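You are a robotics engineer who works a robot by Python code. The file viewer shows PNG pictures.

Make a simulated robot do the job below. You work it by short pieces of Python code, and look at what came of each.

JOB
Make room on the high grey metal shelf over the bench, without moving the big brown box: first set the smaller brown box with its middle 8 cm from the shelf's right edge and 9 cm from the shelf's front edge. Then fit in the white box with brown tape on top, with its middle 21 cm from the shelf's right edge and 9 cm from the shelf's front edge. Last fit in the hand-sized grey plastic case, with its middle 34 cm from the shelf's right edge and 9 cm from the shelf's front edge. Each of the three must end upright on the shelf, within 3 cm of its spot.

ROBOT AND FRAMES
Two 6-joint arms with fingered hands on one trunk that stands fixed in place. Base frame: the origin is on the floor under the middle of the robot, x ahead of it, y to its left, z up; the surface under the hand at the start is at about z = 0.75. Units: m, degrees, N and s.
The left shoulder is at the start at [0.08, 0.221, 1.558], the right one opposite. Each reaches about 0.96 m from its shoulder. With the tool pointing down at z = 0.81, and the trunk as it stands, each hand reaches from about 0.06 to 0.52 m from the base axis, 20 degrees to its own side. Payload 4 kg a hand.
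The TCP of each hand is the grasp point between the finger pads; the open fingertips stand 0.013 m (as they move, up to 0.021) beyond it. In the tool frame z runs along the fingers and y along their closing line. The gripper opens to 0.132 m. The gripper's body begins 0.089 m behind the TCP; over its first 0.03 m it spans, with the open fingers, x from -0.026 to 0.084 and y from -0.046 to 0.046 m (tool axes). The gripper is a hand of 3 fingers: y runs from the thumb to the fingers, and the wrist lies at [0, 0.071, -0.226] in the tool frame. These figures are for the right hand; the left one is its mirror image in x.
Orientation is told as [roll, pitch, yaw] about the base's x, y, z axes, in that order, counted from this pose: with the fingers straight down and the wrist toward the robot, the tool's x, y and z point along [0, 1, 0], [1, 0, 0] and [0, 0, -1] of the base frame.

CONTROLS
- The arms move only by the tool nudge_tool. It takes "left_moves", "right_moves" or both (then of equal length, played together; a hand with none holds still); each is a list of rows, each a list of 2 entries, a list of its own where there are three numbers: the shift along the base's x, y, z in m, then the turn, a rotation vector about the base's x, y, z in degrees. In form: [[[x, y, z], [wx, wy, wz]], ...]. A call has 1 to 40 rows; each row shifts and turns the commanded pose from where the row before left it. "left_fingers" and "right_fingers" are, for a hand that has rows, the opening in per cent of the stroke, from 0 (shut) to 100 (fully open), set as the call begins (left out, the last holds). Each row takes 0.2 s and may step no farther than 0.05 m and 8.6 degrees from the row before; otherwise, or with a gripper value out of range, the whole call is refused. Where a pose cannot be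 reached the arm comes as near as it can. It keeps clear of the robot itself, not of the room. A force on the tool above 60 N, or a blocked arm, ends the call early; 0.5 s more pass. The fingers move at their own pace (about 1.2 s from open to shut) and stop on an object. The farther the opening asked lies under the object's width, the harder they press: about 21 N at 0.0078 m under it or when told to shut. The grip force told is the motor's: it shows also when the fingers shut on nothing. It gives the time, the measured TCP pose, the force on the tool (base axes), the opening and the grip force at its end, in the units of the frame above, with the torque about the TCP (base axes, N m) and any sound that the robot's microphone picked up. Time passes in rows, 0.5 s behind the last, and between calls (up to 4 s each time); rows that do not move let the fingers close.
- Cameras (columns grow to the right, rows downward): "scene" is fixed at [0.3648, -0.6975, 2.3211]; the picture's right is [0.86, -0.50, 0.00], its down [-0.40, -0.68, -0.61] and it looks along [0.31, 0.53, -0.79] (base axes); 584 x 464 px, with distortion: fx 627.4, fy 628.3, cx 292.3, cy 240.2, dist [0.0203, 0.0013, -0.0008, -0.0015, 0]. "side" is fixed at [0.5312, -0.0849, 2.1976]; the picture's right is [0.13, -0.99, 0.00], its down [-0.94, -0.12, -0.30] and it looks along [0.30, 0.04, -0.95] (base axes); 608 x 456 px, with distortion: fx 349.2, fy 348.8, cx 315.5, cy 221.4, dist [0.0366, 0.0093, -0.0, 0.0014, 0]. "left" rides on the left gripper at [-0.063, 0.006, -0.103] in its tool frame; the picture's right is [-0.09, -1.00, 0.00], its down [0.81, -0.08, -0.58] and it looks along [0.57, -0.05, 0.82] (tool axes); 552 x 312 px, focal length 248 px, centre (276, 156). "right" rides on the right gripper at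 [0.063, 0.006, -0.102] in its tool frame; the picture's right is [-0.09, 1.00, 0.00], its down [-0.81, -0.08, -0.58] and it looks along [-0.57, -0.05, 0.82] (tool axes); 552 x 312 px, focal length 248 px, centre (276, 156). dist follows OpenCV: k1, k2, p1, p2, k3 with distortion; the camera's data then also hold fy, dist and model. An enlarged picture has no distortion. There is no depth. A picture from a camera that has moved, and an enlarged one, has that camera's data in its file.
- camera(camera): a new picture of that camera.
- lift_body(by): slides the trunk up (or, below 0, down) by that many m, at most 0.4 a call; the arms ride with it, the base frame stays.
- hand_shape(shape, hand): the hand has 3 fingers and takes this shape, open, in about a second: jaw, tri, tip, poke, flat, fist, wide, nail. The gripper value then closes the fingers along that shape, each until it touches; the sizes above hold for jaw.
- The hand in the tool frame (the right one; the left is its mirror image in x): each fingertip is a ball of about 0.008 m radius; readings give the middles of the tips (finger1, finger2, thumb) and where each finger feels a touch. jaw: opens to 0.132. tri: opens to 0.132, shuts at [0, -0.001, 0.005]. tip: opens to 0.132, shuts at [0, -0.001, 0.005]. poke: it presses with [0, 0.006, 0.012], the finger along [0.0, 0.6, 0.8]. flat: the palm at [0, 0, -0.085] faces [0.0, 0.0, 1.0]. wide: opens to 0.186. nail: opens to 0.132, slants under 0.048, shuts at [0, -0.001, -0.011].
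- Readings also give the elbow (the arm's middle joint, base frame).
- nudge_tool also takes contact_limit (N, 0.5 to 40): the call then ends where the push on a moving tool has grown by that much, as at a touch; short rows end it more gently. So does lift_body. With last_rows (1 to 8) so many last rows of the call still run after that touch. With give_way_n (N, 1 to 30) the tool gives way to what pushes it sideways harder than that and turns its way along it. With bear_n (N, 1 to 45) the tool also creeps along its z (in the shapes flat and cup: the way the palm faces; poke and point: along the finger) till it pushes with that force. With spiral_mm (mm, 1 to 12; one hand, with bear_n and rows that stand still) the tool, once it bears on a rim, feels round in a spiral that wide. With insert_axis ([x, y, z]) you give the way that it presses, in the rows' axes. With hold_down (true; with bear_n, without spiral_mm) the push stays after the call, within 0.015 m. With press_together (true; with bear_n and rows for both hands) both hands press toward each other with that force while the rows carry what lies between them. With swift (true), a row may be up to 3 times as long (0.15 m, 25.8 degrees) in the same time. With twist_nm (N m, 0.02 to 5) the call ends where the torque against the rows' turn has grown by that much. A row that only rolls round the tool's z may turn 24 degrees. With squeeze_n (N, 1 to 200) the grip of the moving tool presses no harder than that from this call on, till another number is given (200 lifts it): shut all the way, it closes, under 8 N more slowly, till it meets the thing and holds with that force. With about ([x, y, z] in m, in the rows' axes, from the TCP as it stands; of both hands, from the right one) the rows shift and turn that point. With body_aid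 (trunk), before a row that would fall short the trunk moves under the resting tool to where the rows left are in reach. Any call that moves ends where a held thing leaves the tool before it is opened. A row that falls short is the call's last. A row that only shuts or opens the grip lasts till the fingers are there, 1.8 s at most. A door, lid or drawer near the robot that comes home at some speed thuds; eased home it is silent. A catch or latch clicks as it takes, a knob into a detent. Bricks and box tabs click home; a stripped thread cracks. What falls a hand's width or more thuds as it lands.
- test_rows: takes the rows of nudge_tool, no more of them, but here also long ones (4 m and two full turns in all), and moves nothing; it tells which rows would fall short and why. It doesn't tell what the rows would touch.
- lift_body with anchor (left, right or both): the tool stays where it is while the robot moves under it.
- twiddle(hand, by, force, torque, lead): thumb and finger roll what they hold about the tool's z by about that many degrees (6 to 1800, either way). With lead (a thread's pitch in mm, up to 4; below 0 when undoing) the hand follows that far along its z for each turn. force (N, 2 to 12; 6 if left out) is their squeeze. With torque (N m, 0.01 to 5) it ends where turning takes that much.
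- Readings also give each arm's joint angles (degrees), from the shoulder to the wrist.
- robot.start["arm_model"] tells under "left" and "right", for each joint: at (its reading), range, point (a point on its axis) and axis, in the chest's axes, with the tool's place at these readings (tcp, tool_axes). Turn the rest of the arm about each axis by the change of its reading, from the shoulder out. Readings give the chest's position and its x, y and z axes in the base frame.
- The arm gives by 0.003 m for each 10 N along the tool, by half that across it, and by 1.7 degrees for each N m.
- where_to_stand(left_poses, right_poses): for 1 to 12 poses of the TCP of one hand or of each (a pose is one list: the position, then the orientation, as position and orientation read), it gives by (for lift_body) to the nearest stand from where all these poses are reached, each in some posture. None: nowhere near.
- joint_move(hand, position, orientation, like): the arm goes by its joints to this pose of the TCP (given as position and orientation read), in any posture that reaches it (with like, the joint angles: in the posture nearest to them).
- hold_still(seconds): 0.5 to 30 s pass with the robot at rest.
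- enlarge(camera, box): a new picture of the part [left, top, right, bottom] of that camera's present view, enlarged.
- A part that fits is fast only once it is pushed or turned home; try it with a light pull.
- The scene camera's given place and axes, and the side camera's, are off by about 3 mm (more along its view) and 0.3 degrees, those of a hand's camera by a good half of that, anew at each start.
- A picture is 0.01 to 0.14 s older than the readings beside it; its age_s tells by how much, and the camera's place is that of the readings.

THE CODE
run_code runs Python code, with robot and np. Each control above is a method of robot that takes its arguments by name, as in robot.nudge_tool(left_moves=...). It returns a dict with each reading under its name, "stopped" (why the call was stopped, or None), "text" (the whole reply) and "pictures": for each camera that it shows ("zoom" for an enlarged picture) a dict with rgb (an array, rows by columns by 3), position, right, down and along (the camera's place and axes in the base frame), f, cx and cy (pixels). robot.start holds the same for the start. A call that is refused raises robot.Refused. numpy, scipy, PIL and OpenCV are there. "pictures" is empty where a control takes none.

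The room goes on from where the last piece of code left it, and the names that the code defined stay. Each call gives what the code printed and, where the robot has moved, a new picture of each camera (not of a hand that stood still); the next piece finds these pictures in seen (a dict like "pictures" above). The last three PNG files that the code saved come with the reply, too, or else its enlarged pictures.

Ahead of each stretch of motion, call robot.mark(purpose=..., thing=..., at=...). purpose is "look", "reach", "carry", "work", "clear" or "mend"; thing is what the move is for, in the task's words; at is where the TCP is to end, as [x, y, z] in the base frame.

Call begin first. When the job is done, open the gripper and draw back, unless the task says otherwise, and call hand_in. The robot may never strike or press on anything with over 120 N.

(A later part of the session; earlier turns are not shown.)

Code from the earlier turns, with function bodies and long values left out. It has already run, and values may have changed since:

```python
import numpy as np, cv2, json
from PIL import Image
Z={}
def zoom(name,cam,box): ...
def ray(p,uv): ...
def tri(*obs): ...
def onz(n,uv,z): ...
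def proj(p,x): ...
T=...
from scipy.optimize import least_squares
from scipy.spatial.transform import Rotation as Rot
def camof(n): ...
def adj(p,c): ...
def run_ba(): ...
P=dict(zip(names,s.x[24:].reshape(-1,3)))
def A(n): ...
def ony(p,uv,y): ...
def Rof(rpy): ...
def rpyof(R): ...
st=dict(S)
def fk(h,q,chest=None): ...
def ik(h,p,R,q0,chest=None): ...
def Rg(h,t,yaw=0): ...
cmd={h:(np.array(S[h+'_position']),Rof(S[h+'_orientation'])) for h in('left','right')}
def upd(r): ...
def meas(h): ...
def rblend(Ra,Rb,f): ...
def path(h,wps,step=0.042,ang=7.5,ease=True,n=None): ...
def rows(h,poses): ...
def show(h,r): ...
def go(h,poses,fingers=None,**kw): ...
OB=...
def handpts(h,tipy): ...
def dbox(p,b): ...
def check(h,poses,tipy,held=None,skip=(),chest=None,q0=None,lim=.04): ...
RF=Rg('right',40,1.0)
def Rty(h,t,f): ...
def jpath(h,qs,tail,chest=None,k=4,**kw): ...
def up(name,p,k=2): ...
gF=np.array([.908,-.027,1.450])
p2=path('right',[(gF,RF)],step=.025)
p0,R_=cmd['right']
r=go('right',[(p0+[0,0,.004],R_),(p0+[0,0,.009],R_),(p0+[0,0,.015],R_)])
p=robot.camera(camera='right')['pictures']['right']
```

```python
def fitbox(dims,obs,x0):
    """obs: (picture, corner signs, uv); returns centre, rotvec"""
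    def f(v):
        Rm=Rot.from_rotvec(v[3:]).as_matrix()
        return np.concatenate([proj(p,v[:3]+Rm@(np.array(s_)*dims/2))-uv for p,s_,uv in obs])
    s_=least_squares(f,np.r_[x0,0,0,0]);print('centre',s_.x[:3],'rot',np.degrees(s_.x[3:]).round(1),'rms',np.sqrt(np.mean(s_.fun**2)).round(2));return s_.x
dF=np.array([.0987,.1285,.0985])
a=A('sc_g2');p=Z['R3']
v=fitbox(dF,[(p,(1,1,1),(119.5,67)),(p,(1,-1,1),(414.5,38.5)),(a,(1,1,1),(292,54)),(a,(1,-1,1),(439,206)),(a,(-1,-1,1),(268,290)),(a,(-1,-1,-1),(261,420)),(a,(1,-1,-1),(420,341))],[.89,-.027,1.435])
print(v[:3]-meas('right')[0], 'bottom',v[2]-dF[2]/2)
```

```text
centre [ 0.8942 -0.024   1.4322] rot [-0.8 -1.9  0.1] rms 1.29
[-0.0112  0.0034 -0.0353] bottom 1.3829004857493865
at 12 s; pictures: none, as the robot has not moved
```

```python
p0,R_=cmd['right'];err=meas('right')[0]-p0
tF=np.array([.8755,-.2125,0])-np.array([-.011,.003,0])-err*[1,1,0]
robot.mark(purpose='carry',thing='smaller brown box',at=[float(tF[0]),float(tF[1]),1.455])
p3=path('right',[([.90,-.09,p0[2]+.007],R_),([tF[0]+.002,-.18,p0[2]+.006],R_),([tF[0],tF[1],p0[2]],R_)],step=.028)
r=go('right',p3)
p0=cmd['right'][0]
r=go('right',[(p0-[0,0,d],R_) for d in(.004,.007,.010,.0125,.015,.0175)],contact_limit=4.0)
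p=robot.camera(camera='right')['pictures']['right'];Z['R4']=p;up('R4',p)
zoom('sc_g3','scene',[330,170,470,320]);
```

```text
t 15.0 stopped None
  right position [0.8872, -0.2139, 1.4674]
  right orientation [39.9, -0.2, -89.3]
  right force [-0.5, 0.2, -4.4]
  right wrist_torque [0.0, -0.02, 0.03]
  right grip_width 0.1339
  right gripper_force 21.0
  right fingertips [[0.0119, 0.0673, 0.0052], [-0.0123, 0.0733, 0.0027], [0.0003, -0.0805, 0.0011]]
  right joint angles [5.6, 70.0, 0.0, 57.6, 43.7, -91.5, 84.6]
  chest [0.0067, -0.0005, 1.5582]
  | right_touch: [[0.0122, 0.0617, 0.0049], [-0.0127, 0.062, -0.0314], [-0.0021, -0.0657, -0.0222]]
  | right joints allow a turn about the tool's z of: [80.0, -60.0]
t 16.8 stopped stopped in row 6 (right hand): the force on the tool changed by as much as was asked; the commanded pose now lies on the row's line, as far along as the tool got
  right position [0.8879, -0.2148, 1.455]
  right orientation [39.5, 0.1, -89.3]
  right force [0.1, -0.3, -2.3]
  right wrist_torque [0.07, 0.07, 0.04]
  right grip_width 0.134
  right gripper_force 21.3
  right fingertips [[0.0119, 0.0673, 0.0052], [-0.0123, 0.0733, 0.0027], [0.0003, -0.0805, 0.0011]]
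  right joint angles [5.7, 68.9, 0.0, 57.7, 44.0, -90.9, 84.2]
  chest [0.0066, -0.0003, 1.5581]
  | right_touch: [[0.0128, 0.0625, 0.0049], [-0.0126, 0.0615, -0.0326], [-0.0011, -0.0663, -0.0218]]
  | right joints allow a turn about the tool's z of: [80.0, -70.0]
  | stopped in row 6 (right hand): the force on the tool changed by as much as was asked; the commanded pose now lies on the row's line, as far along as the tool got
sc_g3 {'position': array([ 0.3648, -0.6975,  2.3211]), 'right': array([ 0.8647, -0.5022,  0.    ]), 'down': array([-0.3975, -0.6844, -0.6112]), 'along': array([ 0.3069,  0.5285, -0.7915]), 'f': 1935.9, 'cx': -40.4, 'cy': 216.1, 'age_s': 0.024, 'rgb': (462, 584, 3)}
at 17 s; pictures: scene, right, side, R4.png, sc_g3.png
```

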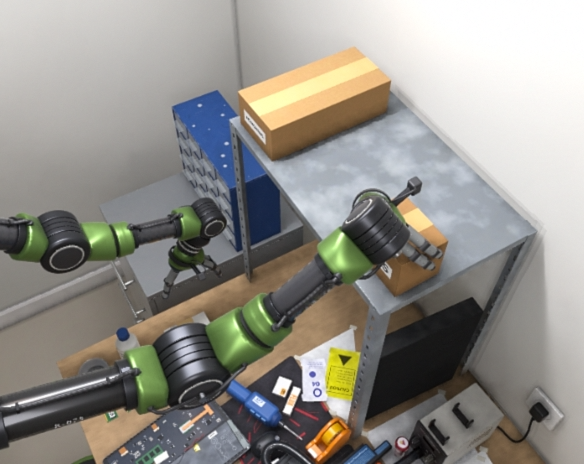

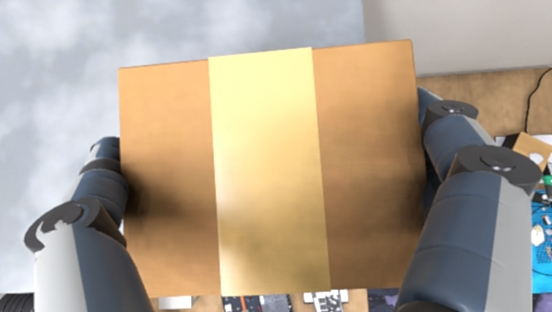

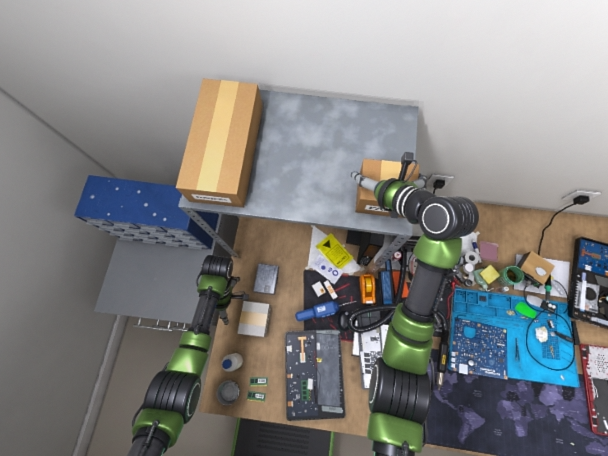

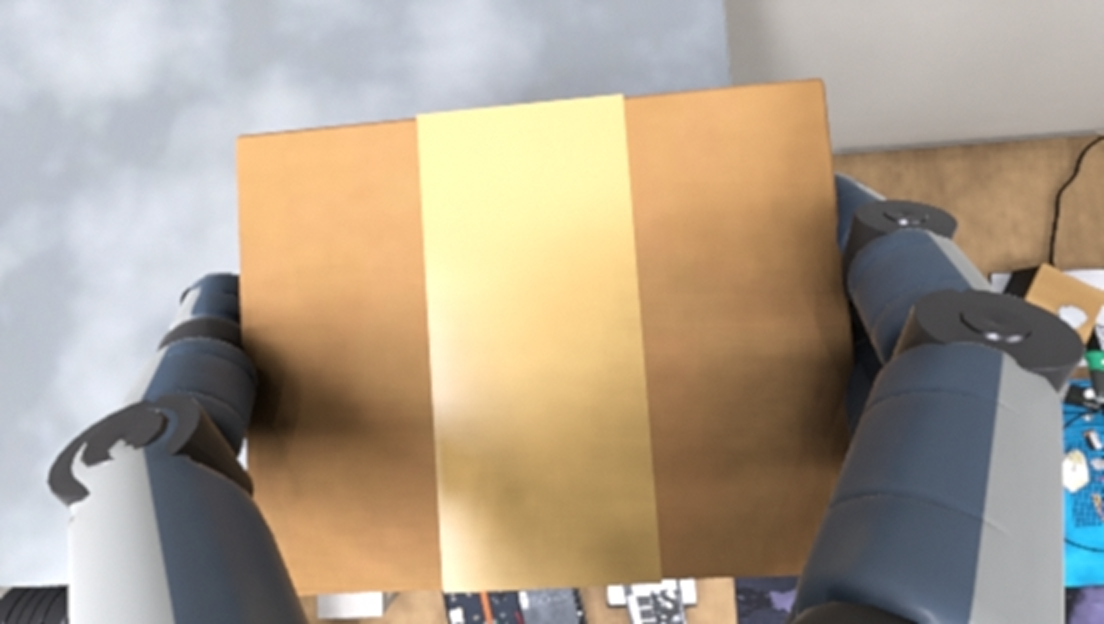

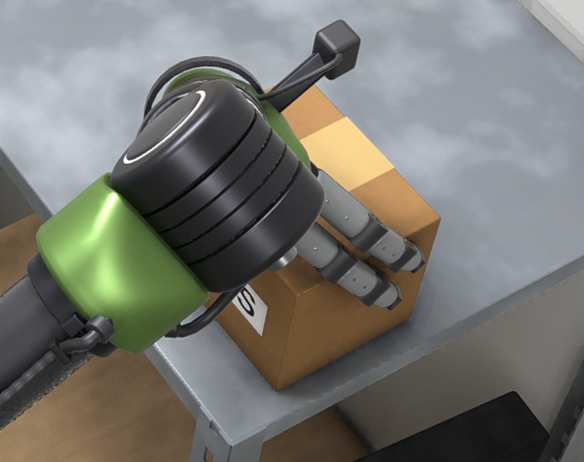

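```python
a=A('sc_g3');p=Z['R4']
v=fitbox(dF,[(p,(1,1,1),(118.5,68)),(p,(1,-1,1),(411,39.5)),(a,(1,-1,1),(441,218)),(a,(-1,-1,-1),(277,391)),(a,(1,-1,-1),(408,320))],[.875,-.21,1.42])
p0,R_=cmd['right']
parkR=np.array([.69,-.30,1.49])
p4=path('right',[(p0-.07*R_[:,2],R_),([.77,-.25,1.52],R_),(parkR,R_)],step=.04)
check('right',p4,.101,skip=('fans',))
tt=robot.test_rows(right_moves=rows('right',p4))['text'];print(tt)
if abs(v[0]-.8755)<.01 and abs(v[1]+.2125)<.01 and 'every row' in tt:
    robot.mark(purpose='clear',thing='smaller brown box',at=[float(x) for x in parkR])
    r=go('right',[(p0-[0,0,.001],R_)]*3,fingers=100)
    print(r['right_grip_width'])
    if r['right_grip_width']>.16: r=go('right',p4)
```

```text
centre [ 0.8749 -0.2104  1.421 ] rot [-0.7 -0.3  0.4] rms 1.27
ik err 0.0 rows 8 max dq [ 3.  3.  0. 10.  3.  5.  5.] end q [  18.   53.    0.  104.   59. -116.  104.]
{}
right hand would fall short: row 8 (row 8: joint 5 at its end (1 is at the shoulder); short by 0.01 m and 1.0 degrees; no clear posture reaches the last pose from here; it does with the tool turned by [11.0, 0.0, 10.0] degrees about the base axes; with body_aid the robot looks for a place from which the rows are in reach)
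right fingertips at the last pose, as now bent (base frame): [[0.703, -0.367, 1.493], [0.683, -0.373, 1.479], [0.689, -0.22, 1.488]]
at 17 s; pictures: scene, side
```

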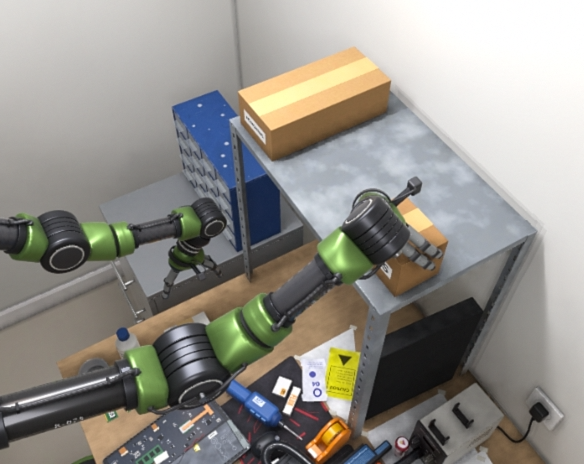

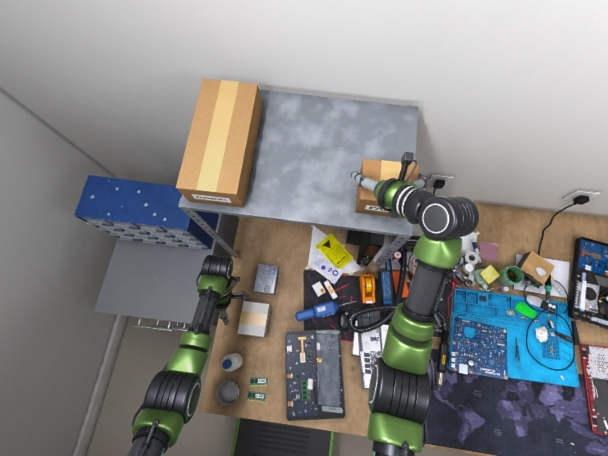

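```python
parkR=np.array([.70,-.31,1.47])
p4=path('right',[(p0-.07*R_[:,2],R_),([.77,-.255,1.51],Rg('right',48,-5)),(parkR,Rg('right',56,-12))],step=.04)
check('right',p4,.101,skip=('fans',))
tt=robot.test_rows(right_moves=rows('right',p4))['text'];print(tt)
if 'every row' in tt:
    robot.mark(purpose='clear',thing='smaller brown box',at=[float(x) for x in parkR])
    r=go('right',[(p0-[0,0,.001],R_)],fingers=100)
    if r['right_grip_width']>.16: r=go('right',p4)
```

```text
ik err 0.0 rows 8 max dq [ 2.  6.  0. 13.  1.  5.  4.] end q [  16.   40.    0.  117.   44. -100.   96.]
{}
every row is in reach
right fingertips at the last pose, as now bent (base frame): [[0.696, -0.378, 1.476], [0.68, -0.381, 1.458], [0.717, -0.232, 1.468]]
t 18.2 stopped None
  right position [0.8881, -0.2149, 1.4541]
  right orientation [39.8, -0.2, -89.2]
  right force [0.3, 0.1, -0.1]
  right wrist_torque [-0.02, -0.03, -0.01]
  right grip_width 0.1852
  right gripper_force 0.1
  right fingertips [[0.0117, 0.101, -0.011], [-0.012, 0.1031, -0.0126], [0.0004, -0.1027, -0.0154]]
  right joint angles [5.7, 68.7, 0.0, 57.8, 43.8, -90.8, 83.9]
  chest [0.0074, -0.0004, 1.5582]
  | right joints allow a turn about the tool's z of: [80.0, -70.0]
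t 20.6 stopped None
  right position [0.6962, -0.3081, 1.4695]
  right orientation [56.5, -0.4, -101.8]
  right force [-0.2, 0.0, 0.7]
  right wrist_torque [0.01, 0.0, 0.0]
  right grip_width 0.1852
  right gripper_force 0.0
  right fingertips [[0.0117, 0.101, -0.011], [-0.012, 0.1031, -0.0126], [0.0004, -0.1027, -0.0154]]
  right joint angles [15.9, 39.4, 0.0, 118.8, 44.1, -100.1, 96.2]
  chest [0.005, -0.0007, 1.5577]
  | right joints allow a turn about the tool's z of: [80.0, -20.0]
at 21 s; pictures: scene, right, side
```

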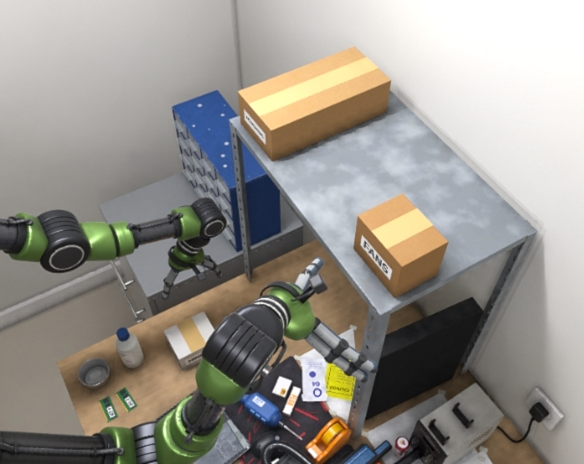

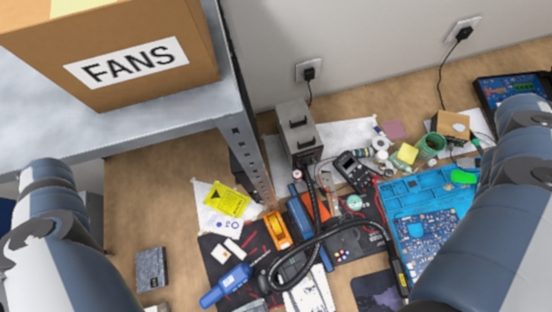

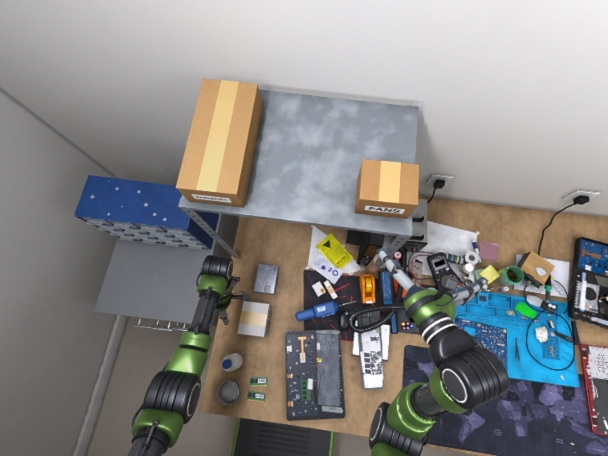

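```python
zoom('sc_f2','scene',[340,185,460,305]);zoom('sd_f2','side',[345,145,435,235])
OB['fans']=([.825,-.275,1.37],[.925,-.146,1.471])
RW=Rg('left',39,0)
gW=np.array([.564,.148,.803]);preW=gW+[-.035,0,.07]
qW,e=ik('left',preW,RW,[0,5,0,60,60,-45,30]);print(qW,e)
qa,e=ik('left',np.array([.565,.18,.915]),Rty('left',20,.5),[0,15,0,55,30,-80,20]);print(qa,e)
p5=jpath('left',[qa,qW],[],step=.04,ang=7.8,k=3)
p5[-1]=(preW,RW)
check('left',p5,.075,lim=.06)
q=np.array(st['left_joint angles'])
for p,R in p5:
    q,e=ik('left',p,R,q);print(p.round(3),q.round(0),round(e,3))
print(robot.test_rows(left_moves=rows('left',p5))['text'])
check('left',[(gW,RW)],.075,lim=.06,q0=q)
```

```text
sc_f2 {'position': array([ 0.3648, -0.6975,  2.3211]), 'right': array([ 0.8647, -0.5022,  0.    ]), 'down': array([-0.3975, -0.6844, -0.6112]), 'along': array([ 0.3069,  0.5285, -0.7915]), 'f': 2419.7, 'cx': -123.4, 'cy': 212.4, 'age_s': 0.015, 'rgb': (462, 584, 3)}
sd_f2 {'position': array([ 0.5312, -0.0849,  2.1976]), 'right': array([ 0.1303, -0.9915,  0.    ]), 'down': array([-0.945 , -0.1242, -0.3026]), 'along': array([ 0.3001,  0.0394, -0.9531]), 'f': 1764.7, 'cx': -70.6, 'cy': 385.7, 'age_s': 0.036, 'rgb': (454, 608, 3)}
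[ -0.2958  -7.2745   0.      80.8998  55.8767 -50.6944  47.2568] 1.2654119611873987e-10
[  1.2274  12.1243   0.      74.9768  27.0792 -97.4902  39.9128] 1.5589030211905692e-09
ik err 0.0 rows 15 max dq [0. 5. 0. 8. 5. 7. 7.] end q [ -0.  -7.   0.  81.  56. -51.  47.]
{('white', 'finger'): (0.0359, 14), ('cap', 'finger'): (0.0534, 14), ('cap', 'palm'): (0.0473, 14)}
[0.602 0.22  0.941] [  -0.   39.    0.   37.    2. -114.    4.] 0.0
[0.604 0.22  0.94 ] [   0.   35.    0.   45.    5. -114.   11.] 0.0
[0.604 0.22  0.938] [   1.   31.    0.   51.    8. -112.   17.] 0.0
[0.602 0.217 0.937] [   1.   27.    0.   58.   11. -110.   23.] 0.0
[0.598 0.211 0.935] [   1.   23.    0.   64.   15. -107.   29.] 0.0
[0.59  0.201 0.93 ] [   1.   19.    0.   69.   20. -104.   34.] 0.0
[0.576 0.187 0.921] [  1.  15.   0.  73.  25. -99.  38.] 0.0
[0.559 0.17  0.906] [  1.  10.   0.  76.  30. -94.  41.] 0.0
[0.546 0.156 0.894] [  1.   6.   0.  77.  35. -88.  43.] 0.0
[0.541 0.146 0.888] [  1.   3.   0.  78.  40. -81.  45.] 0.0
[0.538 0.139 0.883] [  1.   0.   0.  79.  44. -74.  46.] 0.0
[0.535 0.139 0.879] [  0.  -2.   0.  80.  48. -67.  46.] 0.0
[0.532 0.141 0.876] [  0.  -5.   0.  81.  51. -59.  47.] 0.0
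[0.53  0.145 0.874] [ -0.  -6.   0.  81.  54. -54.  47.] 0.0
[0.529 0.148 0.873] [ -0.  -7.   0.  81.  56. -51.  47.] 0.0
every row is in reach
left fingertips at the last pose, as now bent (base frame): [[0.539, 0.223, 0.879], [0.52, 0.223, 0.863], [0.529, 0.074, 0.872]]
ik err 0.0 rows 1 max dq  end q [ -0.   5.   0.  54.  68. -44.  30.]
{('white', 'finger'): (0.0022, 0), ('white', 'palm'): (0.0338, 0), ('bottle', 'palm'): (0.0275, 0), ('bottle', 'flange'): (0.0343, 0), ('bottle', 'wrist'): (0.0419, 0), ('cap', 'palm'): (0.028, 0), ('cap', 'flange'): (0.0153, 0), ('cap', 'wrist'): (0.0141, 0), ('cap', 'forearm'): (0.0529, 0), ('bench', 'finger'): (0.0313, 0)}
at 21 s; pictures: scene, side, sc_f2.png, sd_f2.png
```

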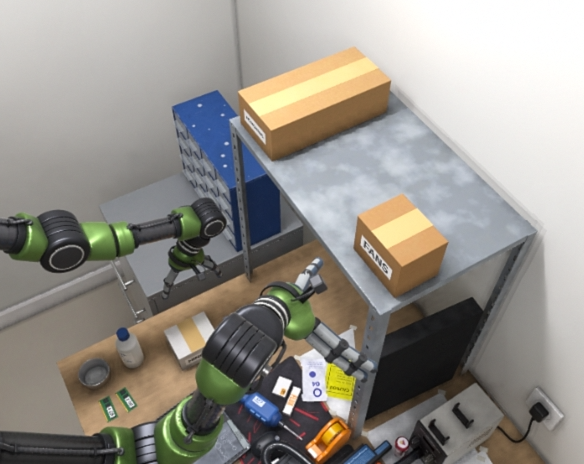

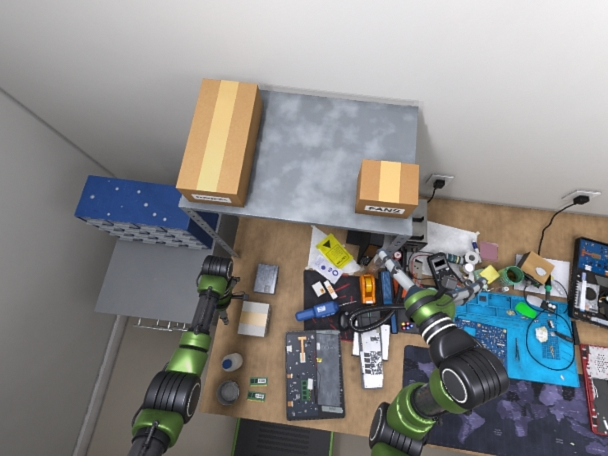

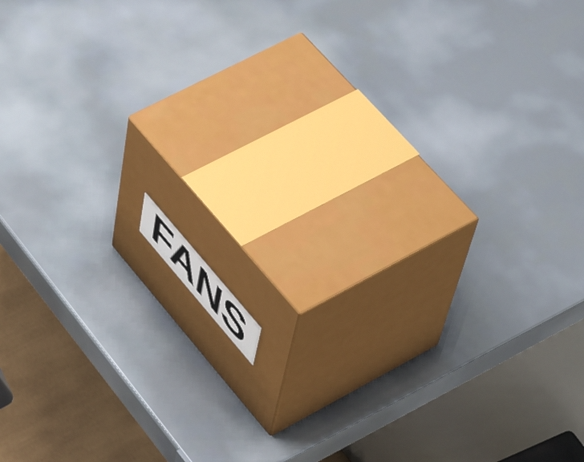

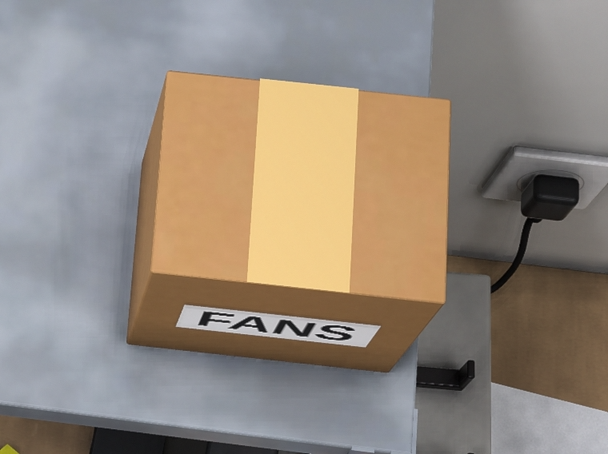

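```python
a=A('sc_f2');b=A('sd_f2')
vF=fitbox(dF,[(a,(1,1,1),(302,33)),(a,(1,-1,1),(479,219)),(a,(-1,-1,1),(299,314)),(a,(-1,1,1),(129,118)),(a,(-1,-1,-1),(272,435)),(a,(-1,1,-1),(112,243)),
 (b,(1,1,1),(167,71)),(b,(1,-1,1),(450,100)),(b,(-1,-1,1),(445,303)),(b,(-1,1,1),(151,272)),(b,(-1,1,-1),(127,343)),(b,(-1,-1,-1),(389,372))],[.875,-.21,1.42])
p5=[(np.array([p[0],max(p[1],.148),p[2]]),R) for p,R in p5]
robot.mark(purpose='reach',thing='white box with brown tape',at=[float(x) for x in gW])
r=go('left',p5)
```

```text
centre [ 0.874  -0.2115  1.4215] rot [ 0.  -0.4  0.9] rms 0.78
t 24.4 stopped None
  left position [0.5266, 0.1493, 0.8738]
  left orientation [-39.0, 0.0, 90.0]
  left force [0.1, 0.8, 0.1]
  left wrist_torque [-0.01, -0.04, 0.0]
  left grip_width 0.1319
  left gripper_force 0.1
  left fingertips [[-0.0129, 0.0743, 0.0045], [0.0122, 0.0735, 0.0046], [0.0003, -0.0753, 0.0035]]
  left joint angles [0.0, -8.1, 0.0, 81.9, 56.0, -50.9, 47.0]
  chest [0.0033, -0.0002, 1.558]
  | left joints allow a turn about the tool's z of: [270.0, -50.0]
at 24 s; pictures: scene, left, side
```

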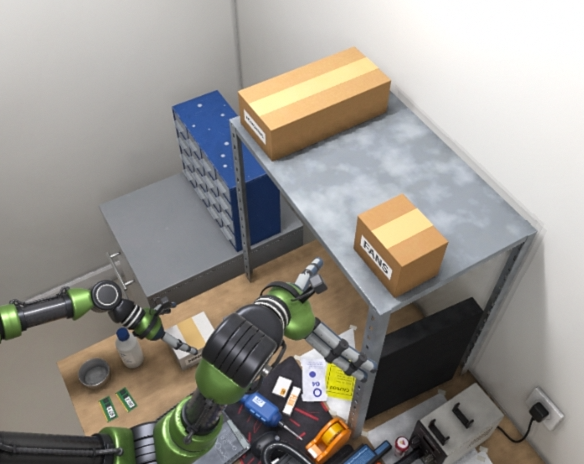

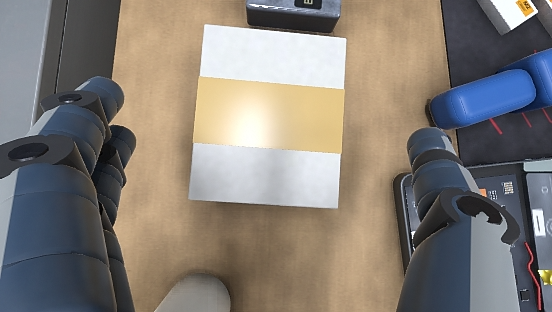

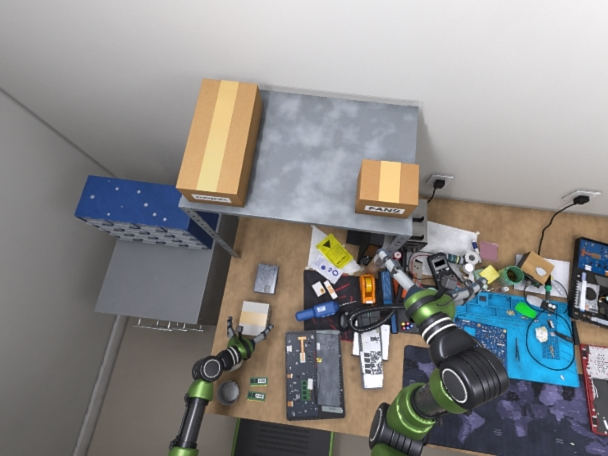

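```python
Z['L1']=seen['left'];p=Z['L1'];up('L1',p)
obs={'white top far-left':(203.5,24.5),'white top far-right':(346.5,38),'white top near-right':(338,208.5),'white top near-left':(188.5,199.5)}
for k,uv in obs.items():
    print(k,P[k],onz(p,uv,P[k][2]),tri((p,uv),*[(A(n),u) for n,u in T[k]]))
zoom('sc_w','scene',[70,265,210,385])
zoom('l_case','left',[225,0,365,60])
im=np.array(Z['sc_w']['rgb']).astype(np.uint8).copy();a=A('sc_w')
pl,Rl=meas('left');wr=pl+Rl@[0,.071,-.226]
cv2.circle(im,tuple(proj(a,wr).astype(int)),3,(255,0,0),-1)
for dd in ([0,0,0],gW-pl):
    cv2.circle(im,tuple(proj(a,wr+dd).astype(int)),int(.045*a['f']/np.linalg.norm(wr-a['position'])),(255,255,0),1)
Image.fromarray(im).save('sc_w.png')
```

```text
white top far-left [0.61   0.197  0.8274] [0.6109 0.2023 0.8274] (array([0.6099, 0.1984, 0.8273]), [0.0038, 0.0013, 0.0014, 0.0014])
white top far-right [0.6103 0.0986 0.8274] [0.6118 0.1018 0.8274] (array([0.6114, 0.1   , 0.8253]), [0.002, 0.0009, 0.0012])
white top near-right [0.4917 0.099  0.8276] [0.4917 0.1015 0.8276] (array([0.4916, 0.0999, 0.825 ]), [0.0008, 0.0008, 0.0014])
white top near-left [0.4915 0.1962 0.8274] [0.4912 0.2011 0.8274] (array([0.4913, 0.1979, 0.8265]), [0.0033, 0.0014, 0.0003, 0.0017])
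sc_w {'position': array([ 0.3648, -0.6975,  2.3211]), 'right': array([ 0.8647, -0.5022,  0.    ]), 'down': array([-0.3975, -0.6844, -0.6112]), 'along': array([ 0.3069,  0.5285, -0.7915]), 'f': 2423.0, 'cx': 878.0, 'cy': -95.6, 'age_s': 0.018, 'rgb': (462, 584, 3)}
l_case {'position': array([0.5122, 0.1553, 0.9945]), 'right': array([ 0.0712, -0.9956,  0.0611]), 'down': array([-0.995 , -0.0752, -0.0664]), 'along': array([ 0.0707, -0.056 , -0.9959]), 'f': 977.6, 'cx': 201.1, 'cy': 615.1, 'age_s': 0.037, 'rgb': (312, 552, 3)}
at 24 s; pictures: L1.png, l_case.png, sc_w.png
```

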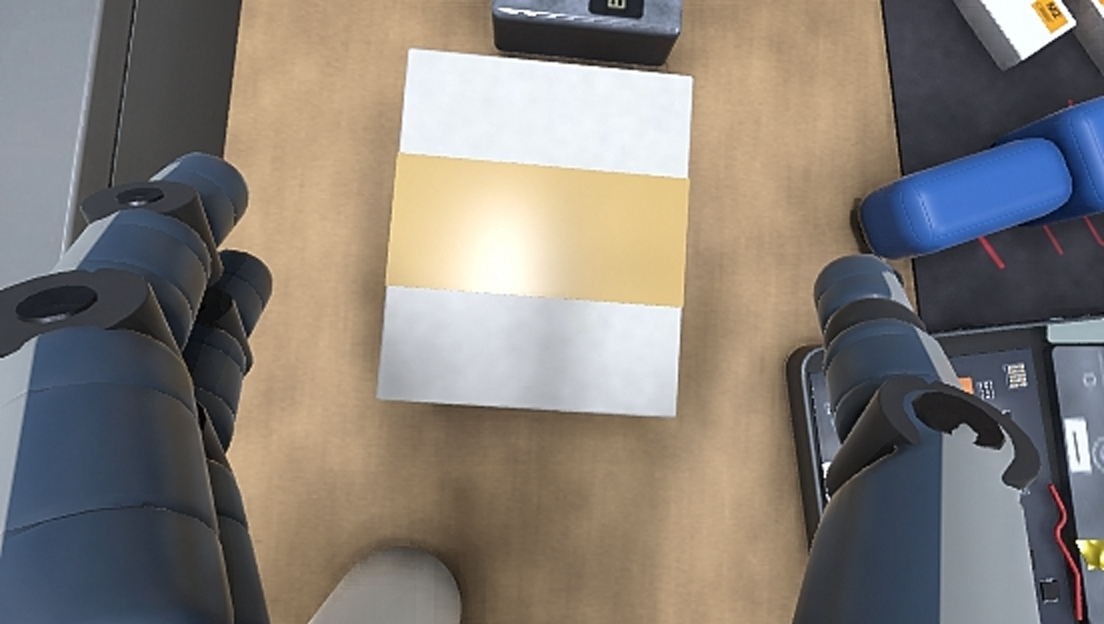

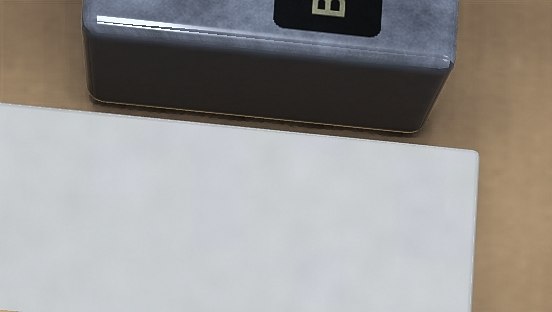

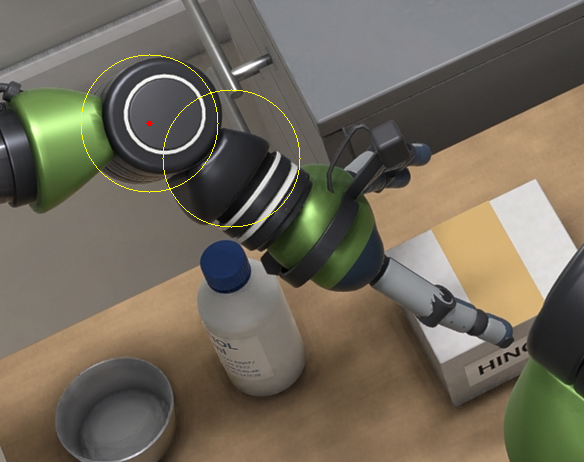

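```python
gW=np.array([.565,.150,.804])
r=go('left',path('left',[(gW,RW)],step=.025),fingers=95)
r=go('left',[cmd['left']]*2,fingers=0)
zoom('sc_w2','scene',[70,265,210,385]);
```

```text
t 26.0 stopped None
  left position [0.565, 0.1487, 0.8046]
  left orientation [-39.2, 0.1, 90.0]
  left force [1.0, 0.7, -0.2]
  left wrist_torque [0.0, 0.03, 0.02]
  left grip_width 0.1249
  left gripper_force 0.0
  left fingertips [[-0.0115, 0.0696, 0.0048], [0.0111, 0.0694, 0.004], [-0.0003, -0.072, 0.0037]]
  left joint angles [0.2, 4.0, 0.0, 55.8, 67.4, -44.4, 30.1]
  chest [0.0038, -0.0003, 1.5579]
  | left joints allow a turn about the tool's z of: [270.0, -60.0]
t 27.8 stopped None
  left position [0.5646, 0.1492, 0.8064]
  left orientation [-39.0, 0.0, 89.9]
  left force [0.1, -1.3, -0.4]
  left wrist_torque [0.04, -0.01, 0.02]
  left grip_width 0.0936
  left gripper_force 20.4
  left fingertips [[-0.0126, 0.0545, 0.0041], [0.0123, 0.0553, 0.0053], [0.0001, -0.0549, 0.0039]]
  left joint angles [0.1, 4.0, 0.0, 55.8, 67.3, -44.2, 30.3]
  chest [0.0044, 0.0, 1.5582]
  | left_touch: [[-0.0121, 0.0503, 0.0038], [0.0121, 0.0501, 0.0049], [0.0, -0.0486, 0.0038]]
  | left joints allow a turn about the tool's z of: [270.0, -60.0]
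sc_w2 {'position': array([ 0.3648, -0.6975,  2.3211]), 'right': array([ 0.8647, -0.5022,  0.    ]), 'down': array([-0.3975, -0.6844, -0.6112]), 'along': array([ 0.3069,  0.5285, -0.7915]), 'f': 2423.0, 'cx': 878.0, 'cy': -95.6, 'age_s': 0.034, 'rgb': (462, 584, 3)}
at 28 s; pictures: scene, left, side, sc_w2.png
```

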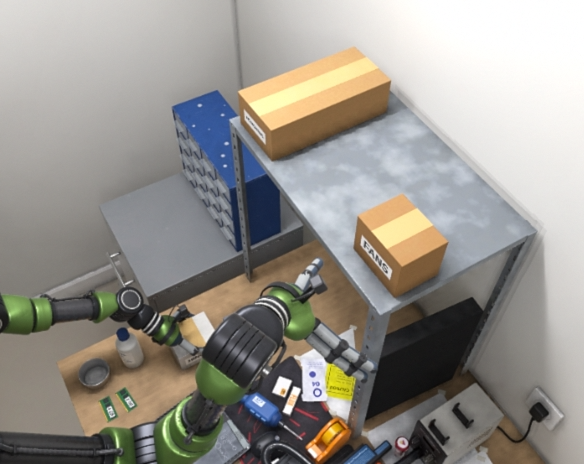

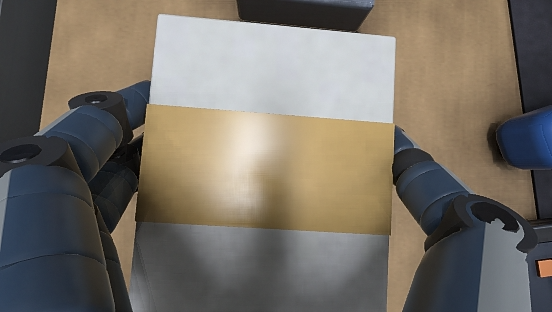

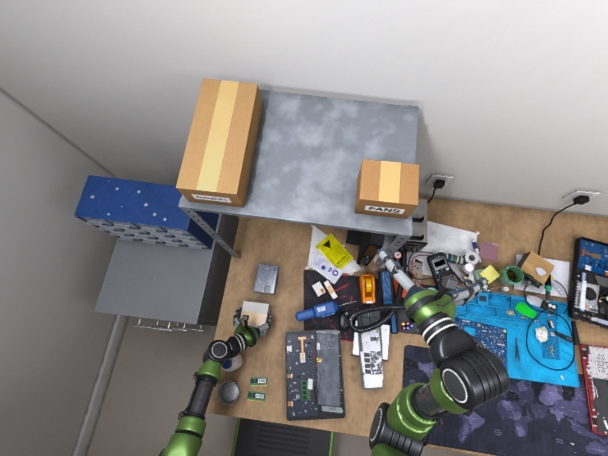

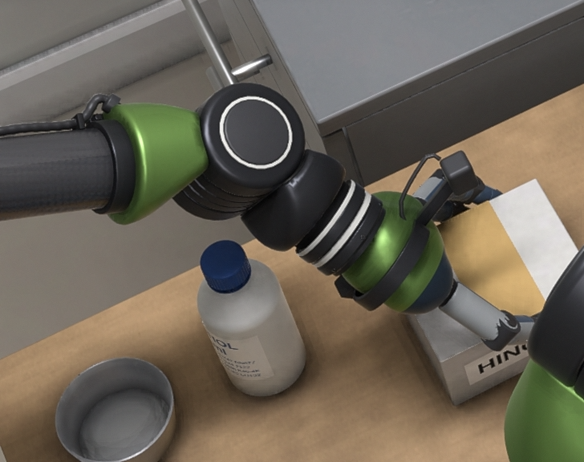

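```python
Z['L2']=seen['left']
robot.mark(purpose='carry',thing='white box with brown tape',at=[0.889,-0.069,1.425])
p0,R_=cmd['left']
r=go('left',[(p0+[0,0,.008],R_),(p0+[.001,0,.022],R_),(p0+[.004,0,.04],R_),(p0+[.007,0,.052],R_)])
p=robot.camera(camera='left')['pictures']['left'];Z['L3']=p;up('L3',p)
zoom('sd_w3','side',[210,280,290,360]);
```

```text
t 29.1 stopped None
  left position [0.5711, 0.1515, 0.8604]
  left orientation [-39.2, 0.1, 90.0]
  left force [0.3, 0.0, -5.0]
  left wrist_torque [0.01, -0.12, -0.03]
  left grip_width 0.0935
  left gripper_force 20.9
  left fingertips [[-0.0126, 0.0545, 0.0041], [0.0123, 0.0553, 0.0053], [0.0001, -0.0549, 0.0039]]
  left joint angles [0.3, -0.4, 0.0, 71.4, 58.1, -49.6, 43.7]
  chest [0.0036, -0.0009, 1.5583]
  | left_touch: [[-0.0115, 0.0498, 0.0054], [0.0112, 0.0497, 0.006], [0.0, -0.0493, 0.0037]]
  | left joints allow a turn about the tool's z of: [270.0, -60.0]
sd_w3 {'position': array([ 0.5312, -0.0849,  2.1976]), 'right': array([ 0.1303, -0.9915,  0.    ]), 'down': array([-0.945 , -0.1242, -0.3026]), 'along': array([ 0.3001,  0.0394, -0.9531]), 'f': 1995.0, 'cx': 677.0, 'cy': -334.0, 'age_s': 0.028, 'rgb': (454, 608, 3)}
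at 29 s; pictures: scene, left, side, L3.png, sd_w3.png
```

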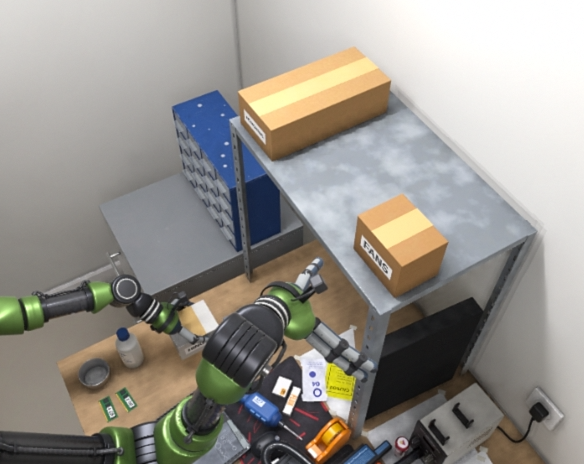

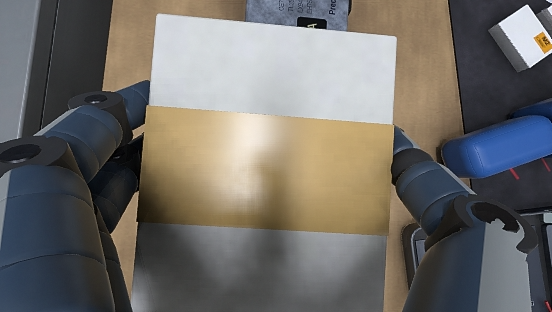

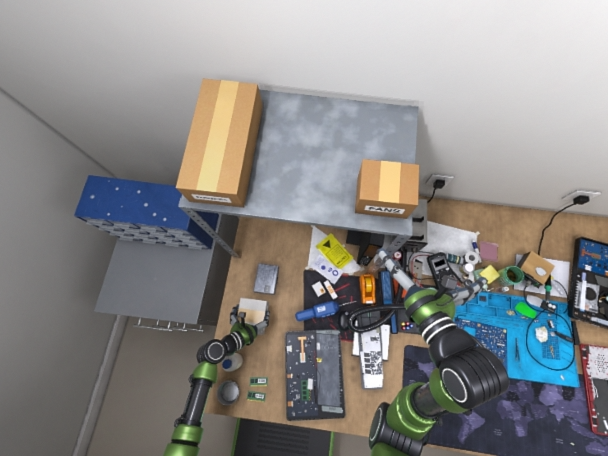

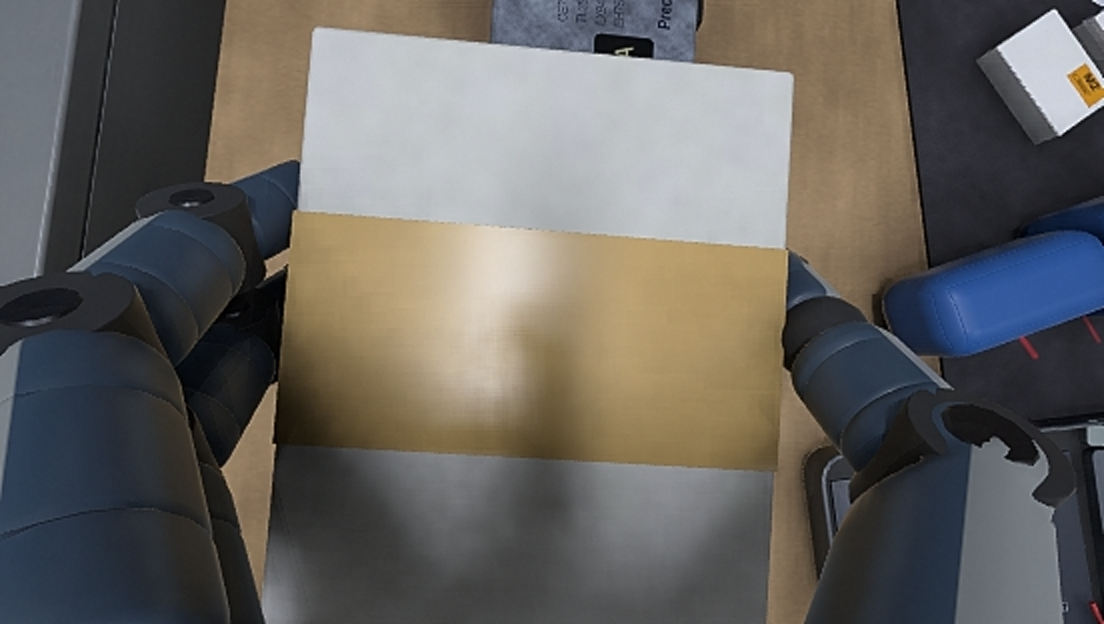

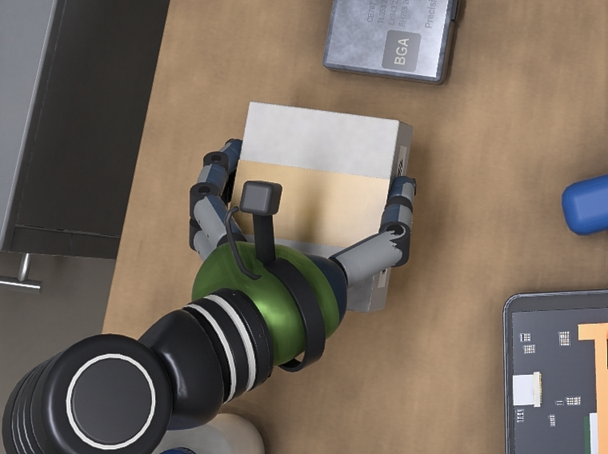

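```python
pl,Rl=meas('left');b=A('sd_w3')
def tz(uv,xt,pic=b):
    o,d=ray(pic,uv);n=Rl[:,0];t=((pl+n*xt-o)@n)/(d@n);return Rl.T@(o+d*t-pl)
for nm,uv,xt in(('thumb j1 outer',(410,245),0),('thumb j1 ctr',(396,243),0),('thumb j2 outer',(413,203),0),('thumb tip outer',(416,186),0),('f j1 outer',(189,203),-.012),('f j2 outer',(203,162),-.012),('f2 j1 outer',(189,237),.012)):
    print(nm,tz(uv,xt))
p=Z['L3']
for nm,uv,xt in(('thumb j1 top disc',(487,212),-.009),('thumb j1 outer',(537,232),-.006),('f j1 top disc',(21,152),-.022)):print(nm,tz(uv,xt,p))
dW=np.array([.12,.0995,.072])
vW=fitbox(dW,[(p,(1,1,1),(157,13.5)),(p,(1,-1,1),(397,36)),(b,(1,1,1),(249,101)),(b,(1,-1,1),(398,121)),(b,(1,-1,-1),(413,128)),(b,(-1,-1,-1),(385,310))],[.558,.152,.845])
print(vW[:3]-pl)
for uv in[(157,13.5),(397,36)]:print(onz(p,uv,pl[2]+.021)-pl)
```

```text
thumb j1 outer [ 0.     -0.0716 -0.0472]
thumb j1 ctr [ 0.     -0.0627 -0.0471]
thumb j2 outer [ 0.     -0.0649 -0.0058]
thumb tip outer [-0.     -0.0632  0.012 ]
f j1 outer [-0.012   0.0679 -0.0511]
f j2 outer [-0.012   0.072  -0.0089]
f2 j1 outer [ 0.012   0.067  -0.0533]
thumb j1 top disc [-0.009  -0.0665 -0.0455]
thumb j1 outer [-0.006  -0.0819 -0.0499]
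f j1 top disc [-0.022   0.0682 -0.0485]
centre [0.5575 0.1529 0.844 ] rot [ 0.1 -0.3  1. ] rms 2.61
[-0.0136  0.0014 -0.0164]
[0.0455 0.053  0.021 ]
[ 0.0466 -0.0452  0.021 ]
at 29 s; pictures: none, as the robot has not moved
```

```python
def handpts(h,tipy):
    sx=1 if h=='right' else -1;out=[]
    j1=np.interp(tipy,[.008,.055,.075,.101],[.046,.066,.062,.075]);j2=np.interp(tipy,[.008,.055,.075,.101],[.026,.063,.07,.091])
    for xs,sy in((0,-1),(.012,1),(-.012,1)):
        ch=np.array([[.037,-.087],[j1,-.048],[j2,-.017],[tipy,.004]])
        for i in range(3):
            for f in(0,.33,.66,1):
                c=ch[i]*(1-f)+ch[i+1]*f;out.append(([xs,sy*c[0],c[1]],[.012,.011,.009][i]*(1-f)+[.011,.009,.008][i]*f,'finger'))
    for y in(-.02,0,.02): out.append(([0,y,-.113],.03,'palm'))
    out+=[([0,.02,-.15],.04,'palm'),([0,.04,-.185],.043,'flange'),([sx*.068,.006,-.108],.02,'cam')]
    return out
offW=np.array([-.0136,.0025,-.0164])
heldW=[Rl.T@(offW+np.array([i,j,k])*dW/2) for i in(-1,0,1) for j in(-1,0,1) for k in(-1,1)]
p0,R_=cmd['left']
overW=np.array([.888,-.052,1.447])
p6=path('left',[([.61,.135,1.0],R_),([.655,.07,1.25],R_),([.69,.015,1.41],R_),([.745,-.025,1.465],R_),([.81,-.046,1.462],R_),(overW,R_)],step=.04)
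check('left',p6,.055,held=heldW,skip=('white',),lim=.05)
q=np.array(st['left_joint angles'])
for p,R in p6:
    q,e=ik('left',p,R,q);print(p.round(3),q.round(0),round(e,3))
print(robot.test_rows(left_moves=rows('left',p6+[(np.array([.889,-.066,1.423]),R_)]))['text'])
```

```text
ik err 0.0 rows 22 max dq [ 1.  6.  0. 13.  4.  7.  7.] end q [-17.  76.   0.  40.  30. -71.  94.]
{('shelf', 'held'): (0.0214, 21), ('fans', 'finger'): (0.0191, 21), ('fans', 'held'): (0.0467, 21), ('case', 'held'): (0.0465, 0)}
[0.578 0.149 0.877] [ -0.   0.   0.  74.  56. -51.  47.] 0.0
[0.589 0.146 0.915] [ -1.  -0.   0.  81.  51. -55.  55.] 0.0
[0.599 0.141 0.953] [ -1.   0.   0.  87.  48. -58.  61.] 0.0
[0.608 0.136 0.992] [ -2.   1.   0.  92.  45. -62.  67.] 0.0
[0.616 0.13  1.03 ] [ -3.   2.   0.  97.  43. -66.  72.] 0.0
[0.623 0.122 1.069] [ -4.   4.   0. 102.  40. -70.  78.] 0.0
[0.63  0.112 1.107] [ -5.   6.   0. 105.  38. -74.  83.] 0.0
[0.636 0.102 1.145] [ -7.   9.   0. 108.  37. -78.  87.] 0.0
[0.643 0.091 1.182] [ -8.  13.   0. 111.  35. -82.  92.] 0.0
[0.649 0.079 1.22 ] [ -9.  17.   0. 112.  34. -85.  96.] 0.0
[0.656 0.068 1.257] [-11.  21.   0. 113.  33. -89.  99.] 0.0
[0.663 0.057 1.295] [-12.  26.   0. 113.  32. -93. 103.] 0.0
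[0.669 0.045 1.333] [-13.  31.   0. 112.  31. -96. 106.] 0.0
[0.677 0.033 1.37 ] [-14.  36.   0. 111.  31. -99. 108.] 0.0
[0.688 0.018 1.405] [ -16.   42.    0.  107.   30. -101.  110.] 0.0
[0.705 0.001 1.436] [ -17.   48.    0.  102.   29. -101.  111.] 0.0
[ 0.731 -0.017  1.461] [-18.  53.   0.  95.  28. -99. 111.] 0.0
[ 0.766 -0.034  1.465] [-19.  58.   0.  85.  27. -94. 108.] 0.0
[ 0.804 -0.045  1.462] [-18.  62.   0.  73.  27. -88. 105.] 0.0
[ 0.843 -0.05   1.457] [-18.  68.   0.  60.  28. -81. 101.] 0.0
[ 0.873 -0.052  1.451] [-17.  73.   0.  48.  29. -75.  97.] 0.0
[ 0.888 -0.052  1.447] [-17.  76.   0.  40.  30. -71.  94.] 0.0
every row is in reach
left fingertips at the last pose, as now bent (base frame): [[0.899, -0.01, 1.429], [0.88, -0.01, 1.413], [0.889, -0.12, 1.422]]
at 29 s; pictures: scene, side
```

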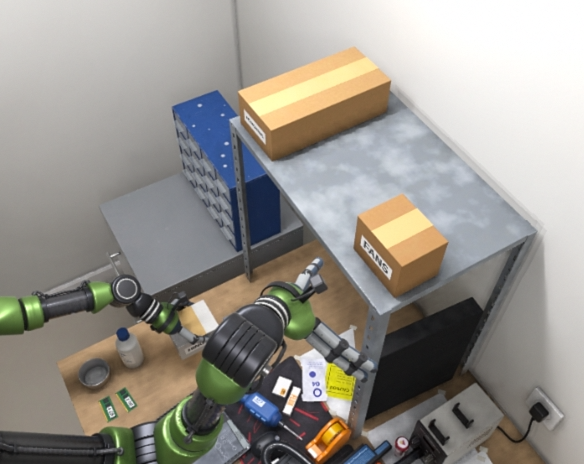

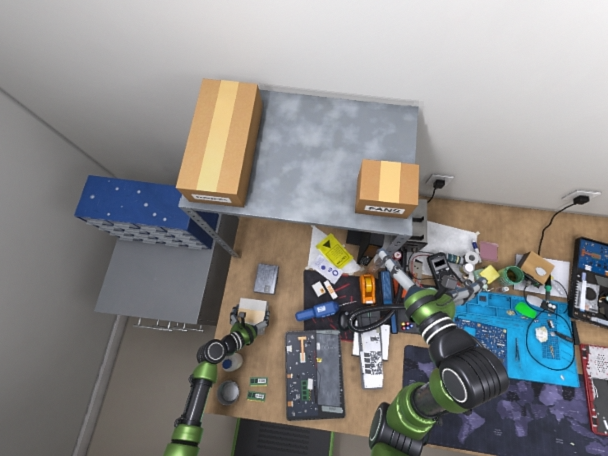

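```python
overW=np.array([.888,-.054,1.45])
p6=path('left',[([.61,.135,1.0],R_),([.655,.07,1.25],R_),([.688,.015,1.41],R_),([.745,-.025,1.468],R_),([.81,-.046,1.466],R_),(overW,R_)],step=.04)
robot.mark(purpose='carry',thing='white box with brown tape',at=[0.889,-0.066,1.425])
r=go('left',p6)
p=robot.camera(camera='left')['pictures']['left'];Z['L4']=p;up('L4',p)
zoom('sd_w4','side',[290,140,400,225]);zoom('sc_w4','scene',[290,130,430,270]);
```

```text
t 35.0 stopped None
  left position [0.8856, -0.0533, 1.451]
  left orientation [-39.3, 0.1, 90.0]
  left force [0.0, 0.5, -4.6]
  left wrist_torque [-0.02, -0.07, -0.03]
  left grip_width 0.0935
  left gripper_force 21.1
  left fingertips [[-0.0126, 0.0545, 0.0041], [0.0123, 0.0553, 0.0053], [0.0, -0.0542, 0.0042]]
  left joint angles [-17.0, 73.8, 0.0, 46.7, 29.4, -74.6, 96.5]
  chest [0.0078, -0.0025, 1.5586]
  | left_touch: [[-0.0122, 0.0491, 0.0057], [0.0114, 0.0495, 0.0045], [0.0001, -0.0491, 0.0045]]
  | left joints allow a turn about the tool's z of: [20.0, -60.0]
sd_w4 {'position': array([ 0.5312, -0.0849,  2.1976]), 'right': array([ 0.1303, -0.9915,  0.    ]), 'down': array([-0.945 , -0.1242, -0.3026]), 'along': array([ 0.3001,  0.0394, -0.9531]), 'f': 1868.3, 'cx': 146.9, 'cy': 435.0, 'age_s': 0.03, 'rgb': (454, 608, 3)}
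sc_w4 {'position': array([ 0.3648, -0.6975,  2.3211]), 'right': array([ 0.8647, -0.5022,  0.    ]), 'down': array([-0.3975, -0.6844, -0.6112]), 'along': array([ 0.3069,  0.5285, -0.7915]), 'f': 2075.0, 'cx': 67.9, 'cy': 363.5, 'age_s': 0.043, 'rgb': (462, 584, 3)}
at 35 s; pictures: scene, left, side, L4.png, sd_w4.png, sc_w4.png
```

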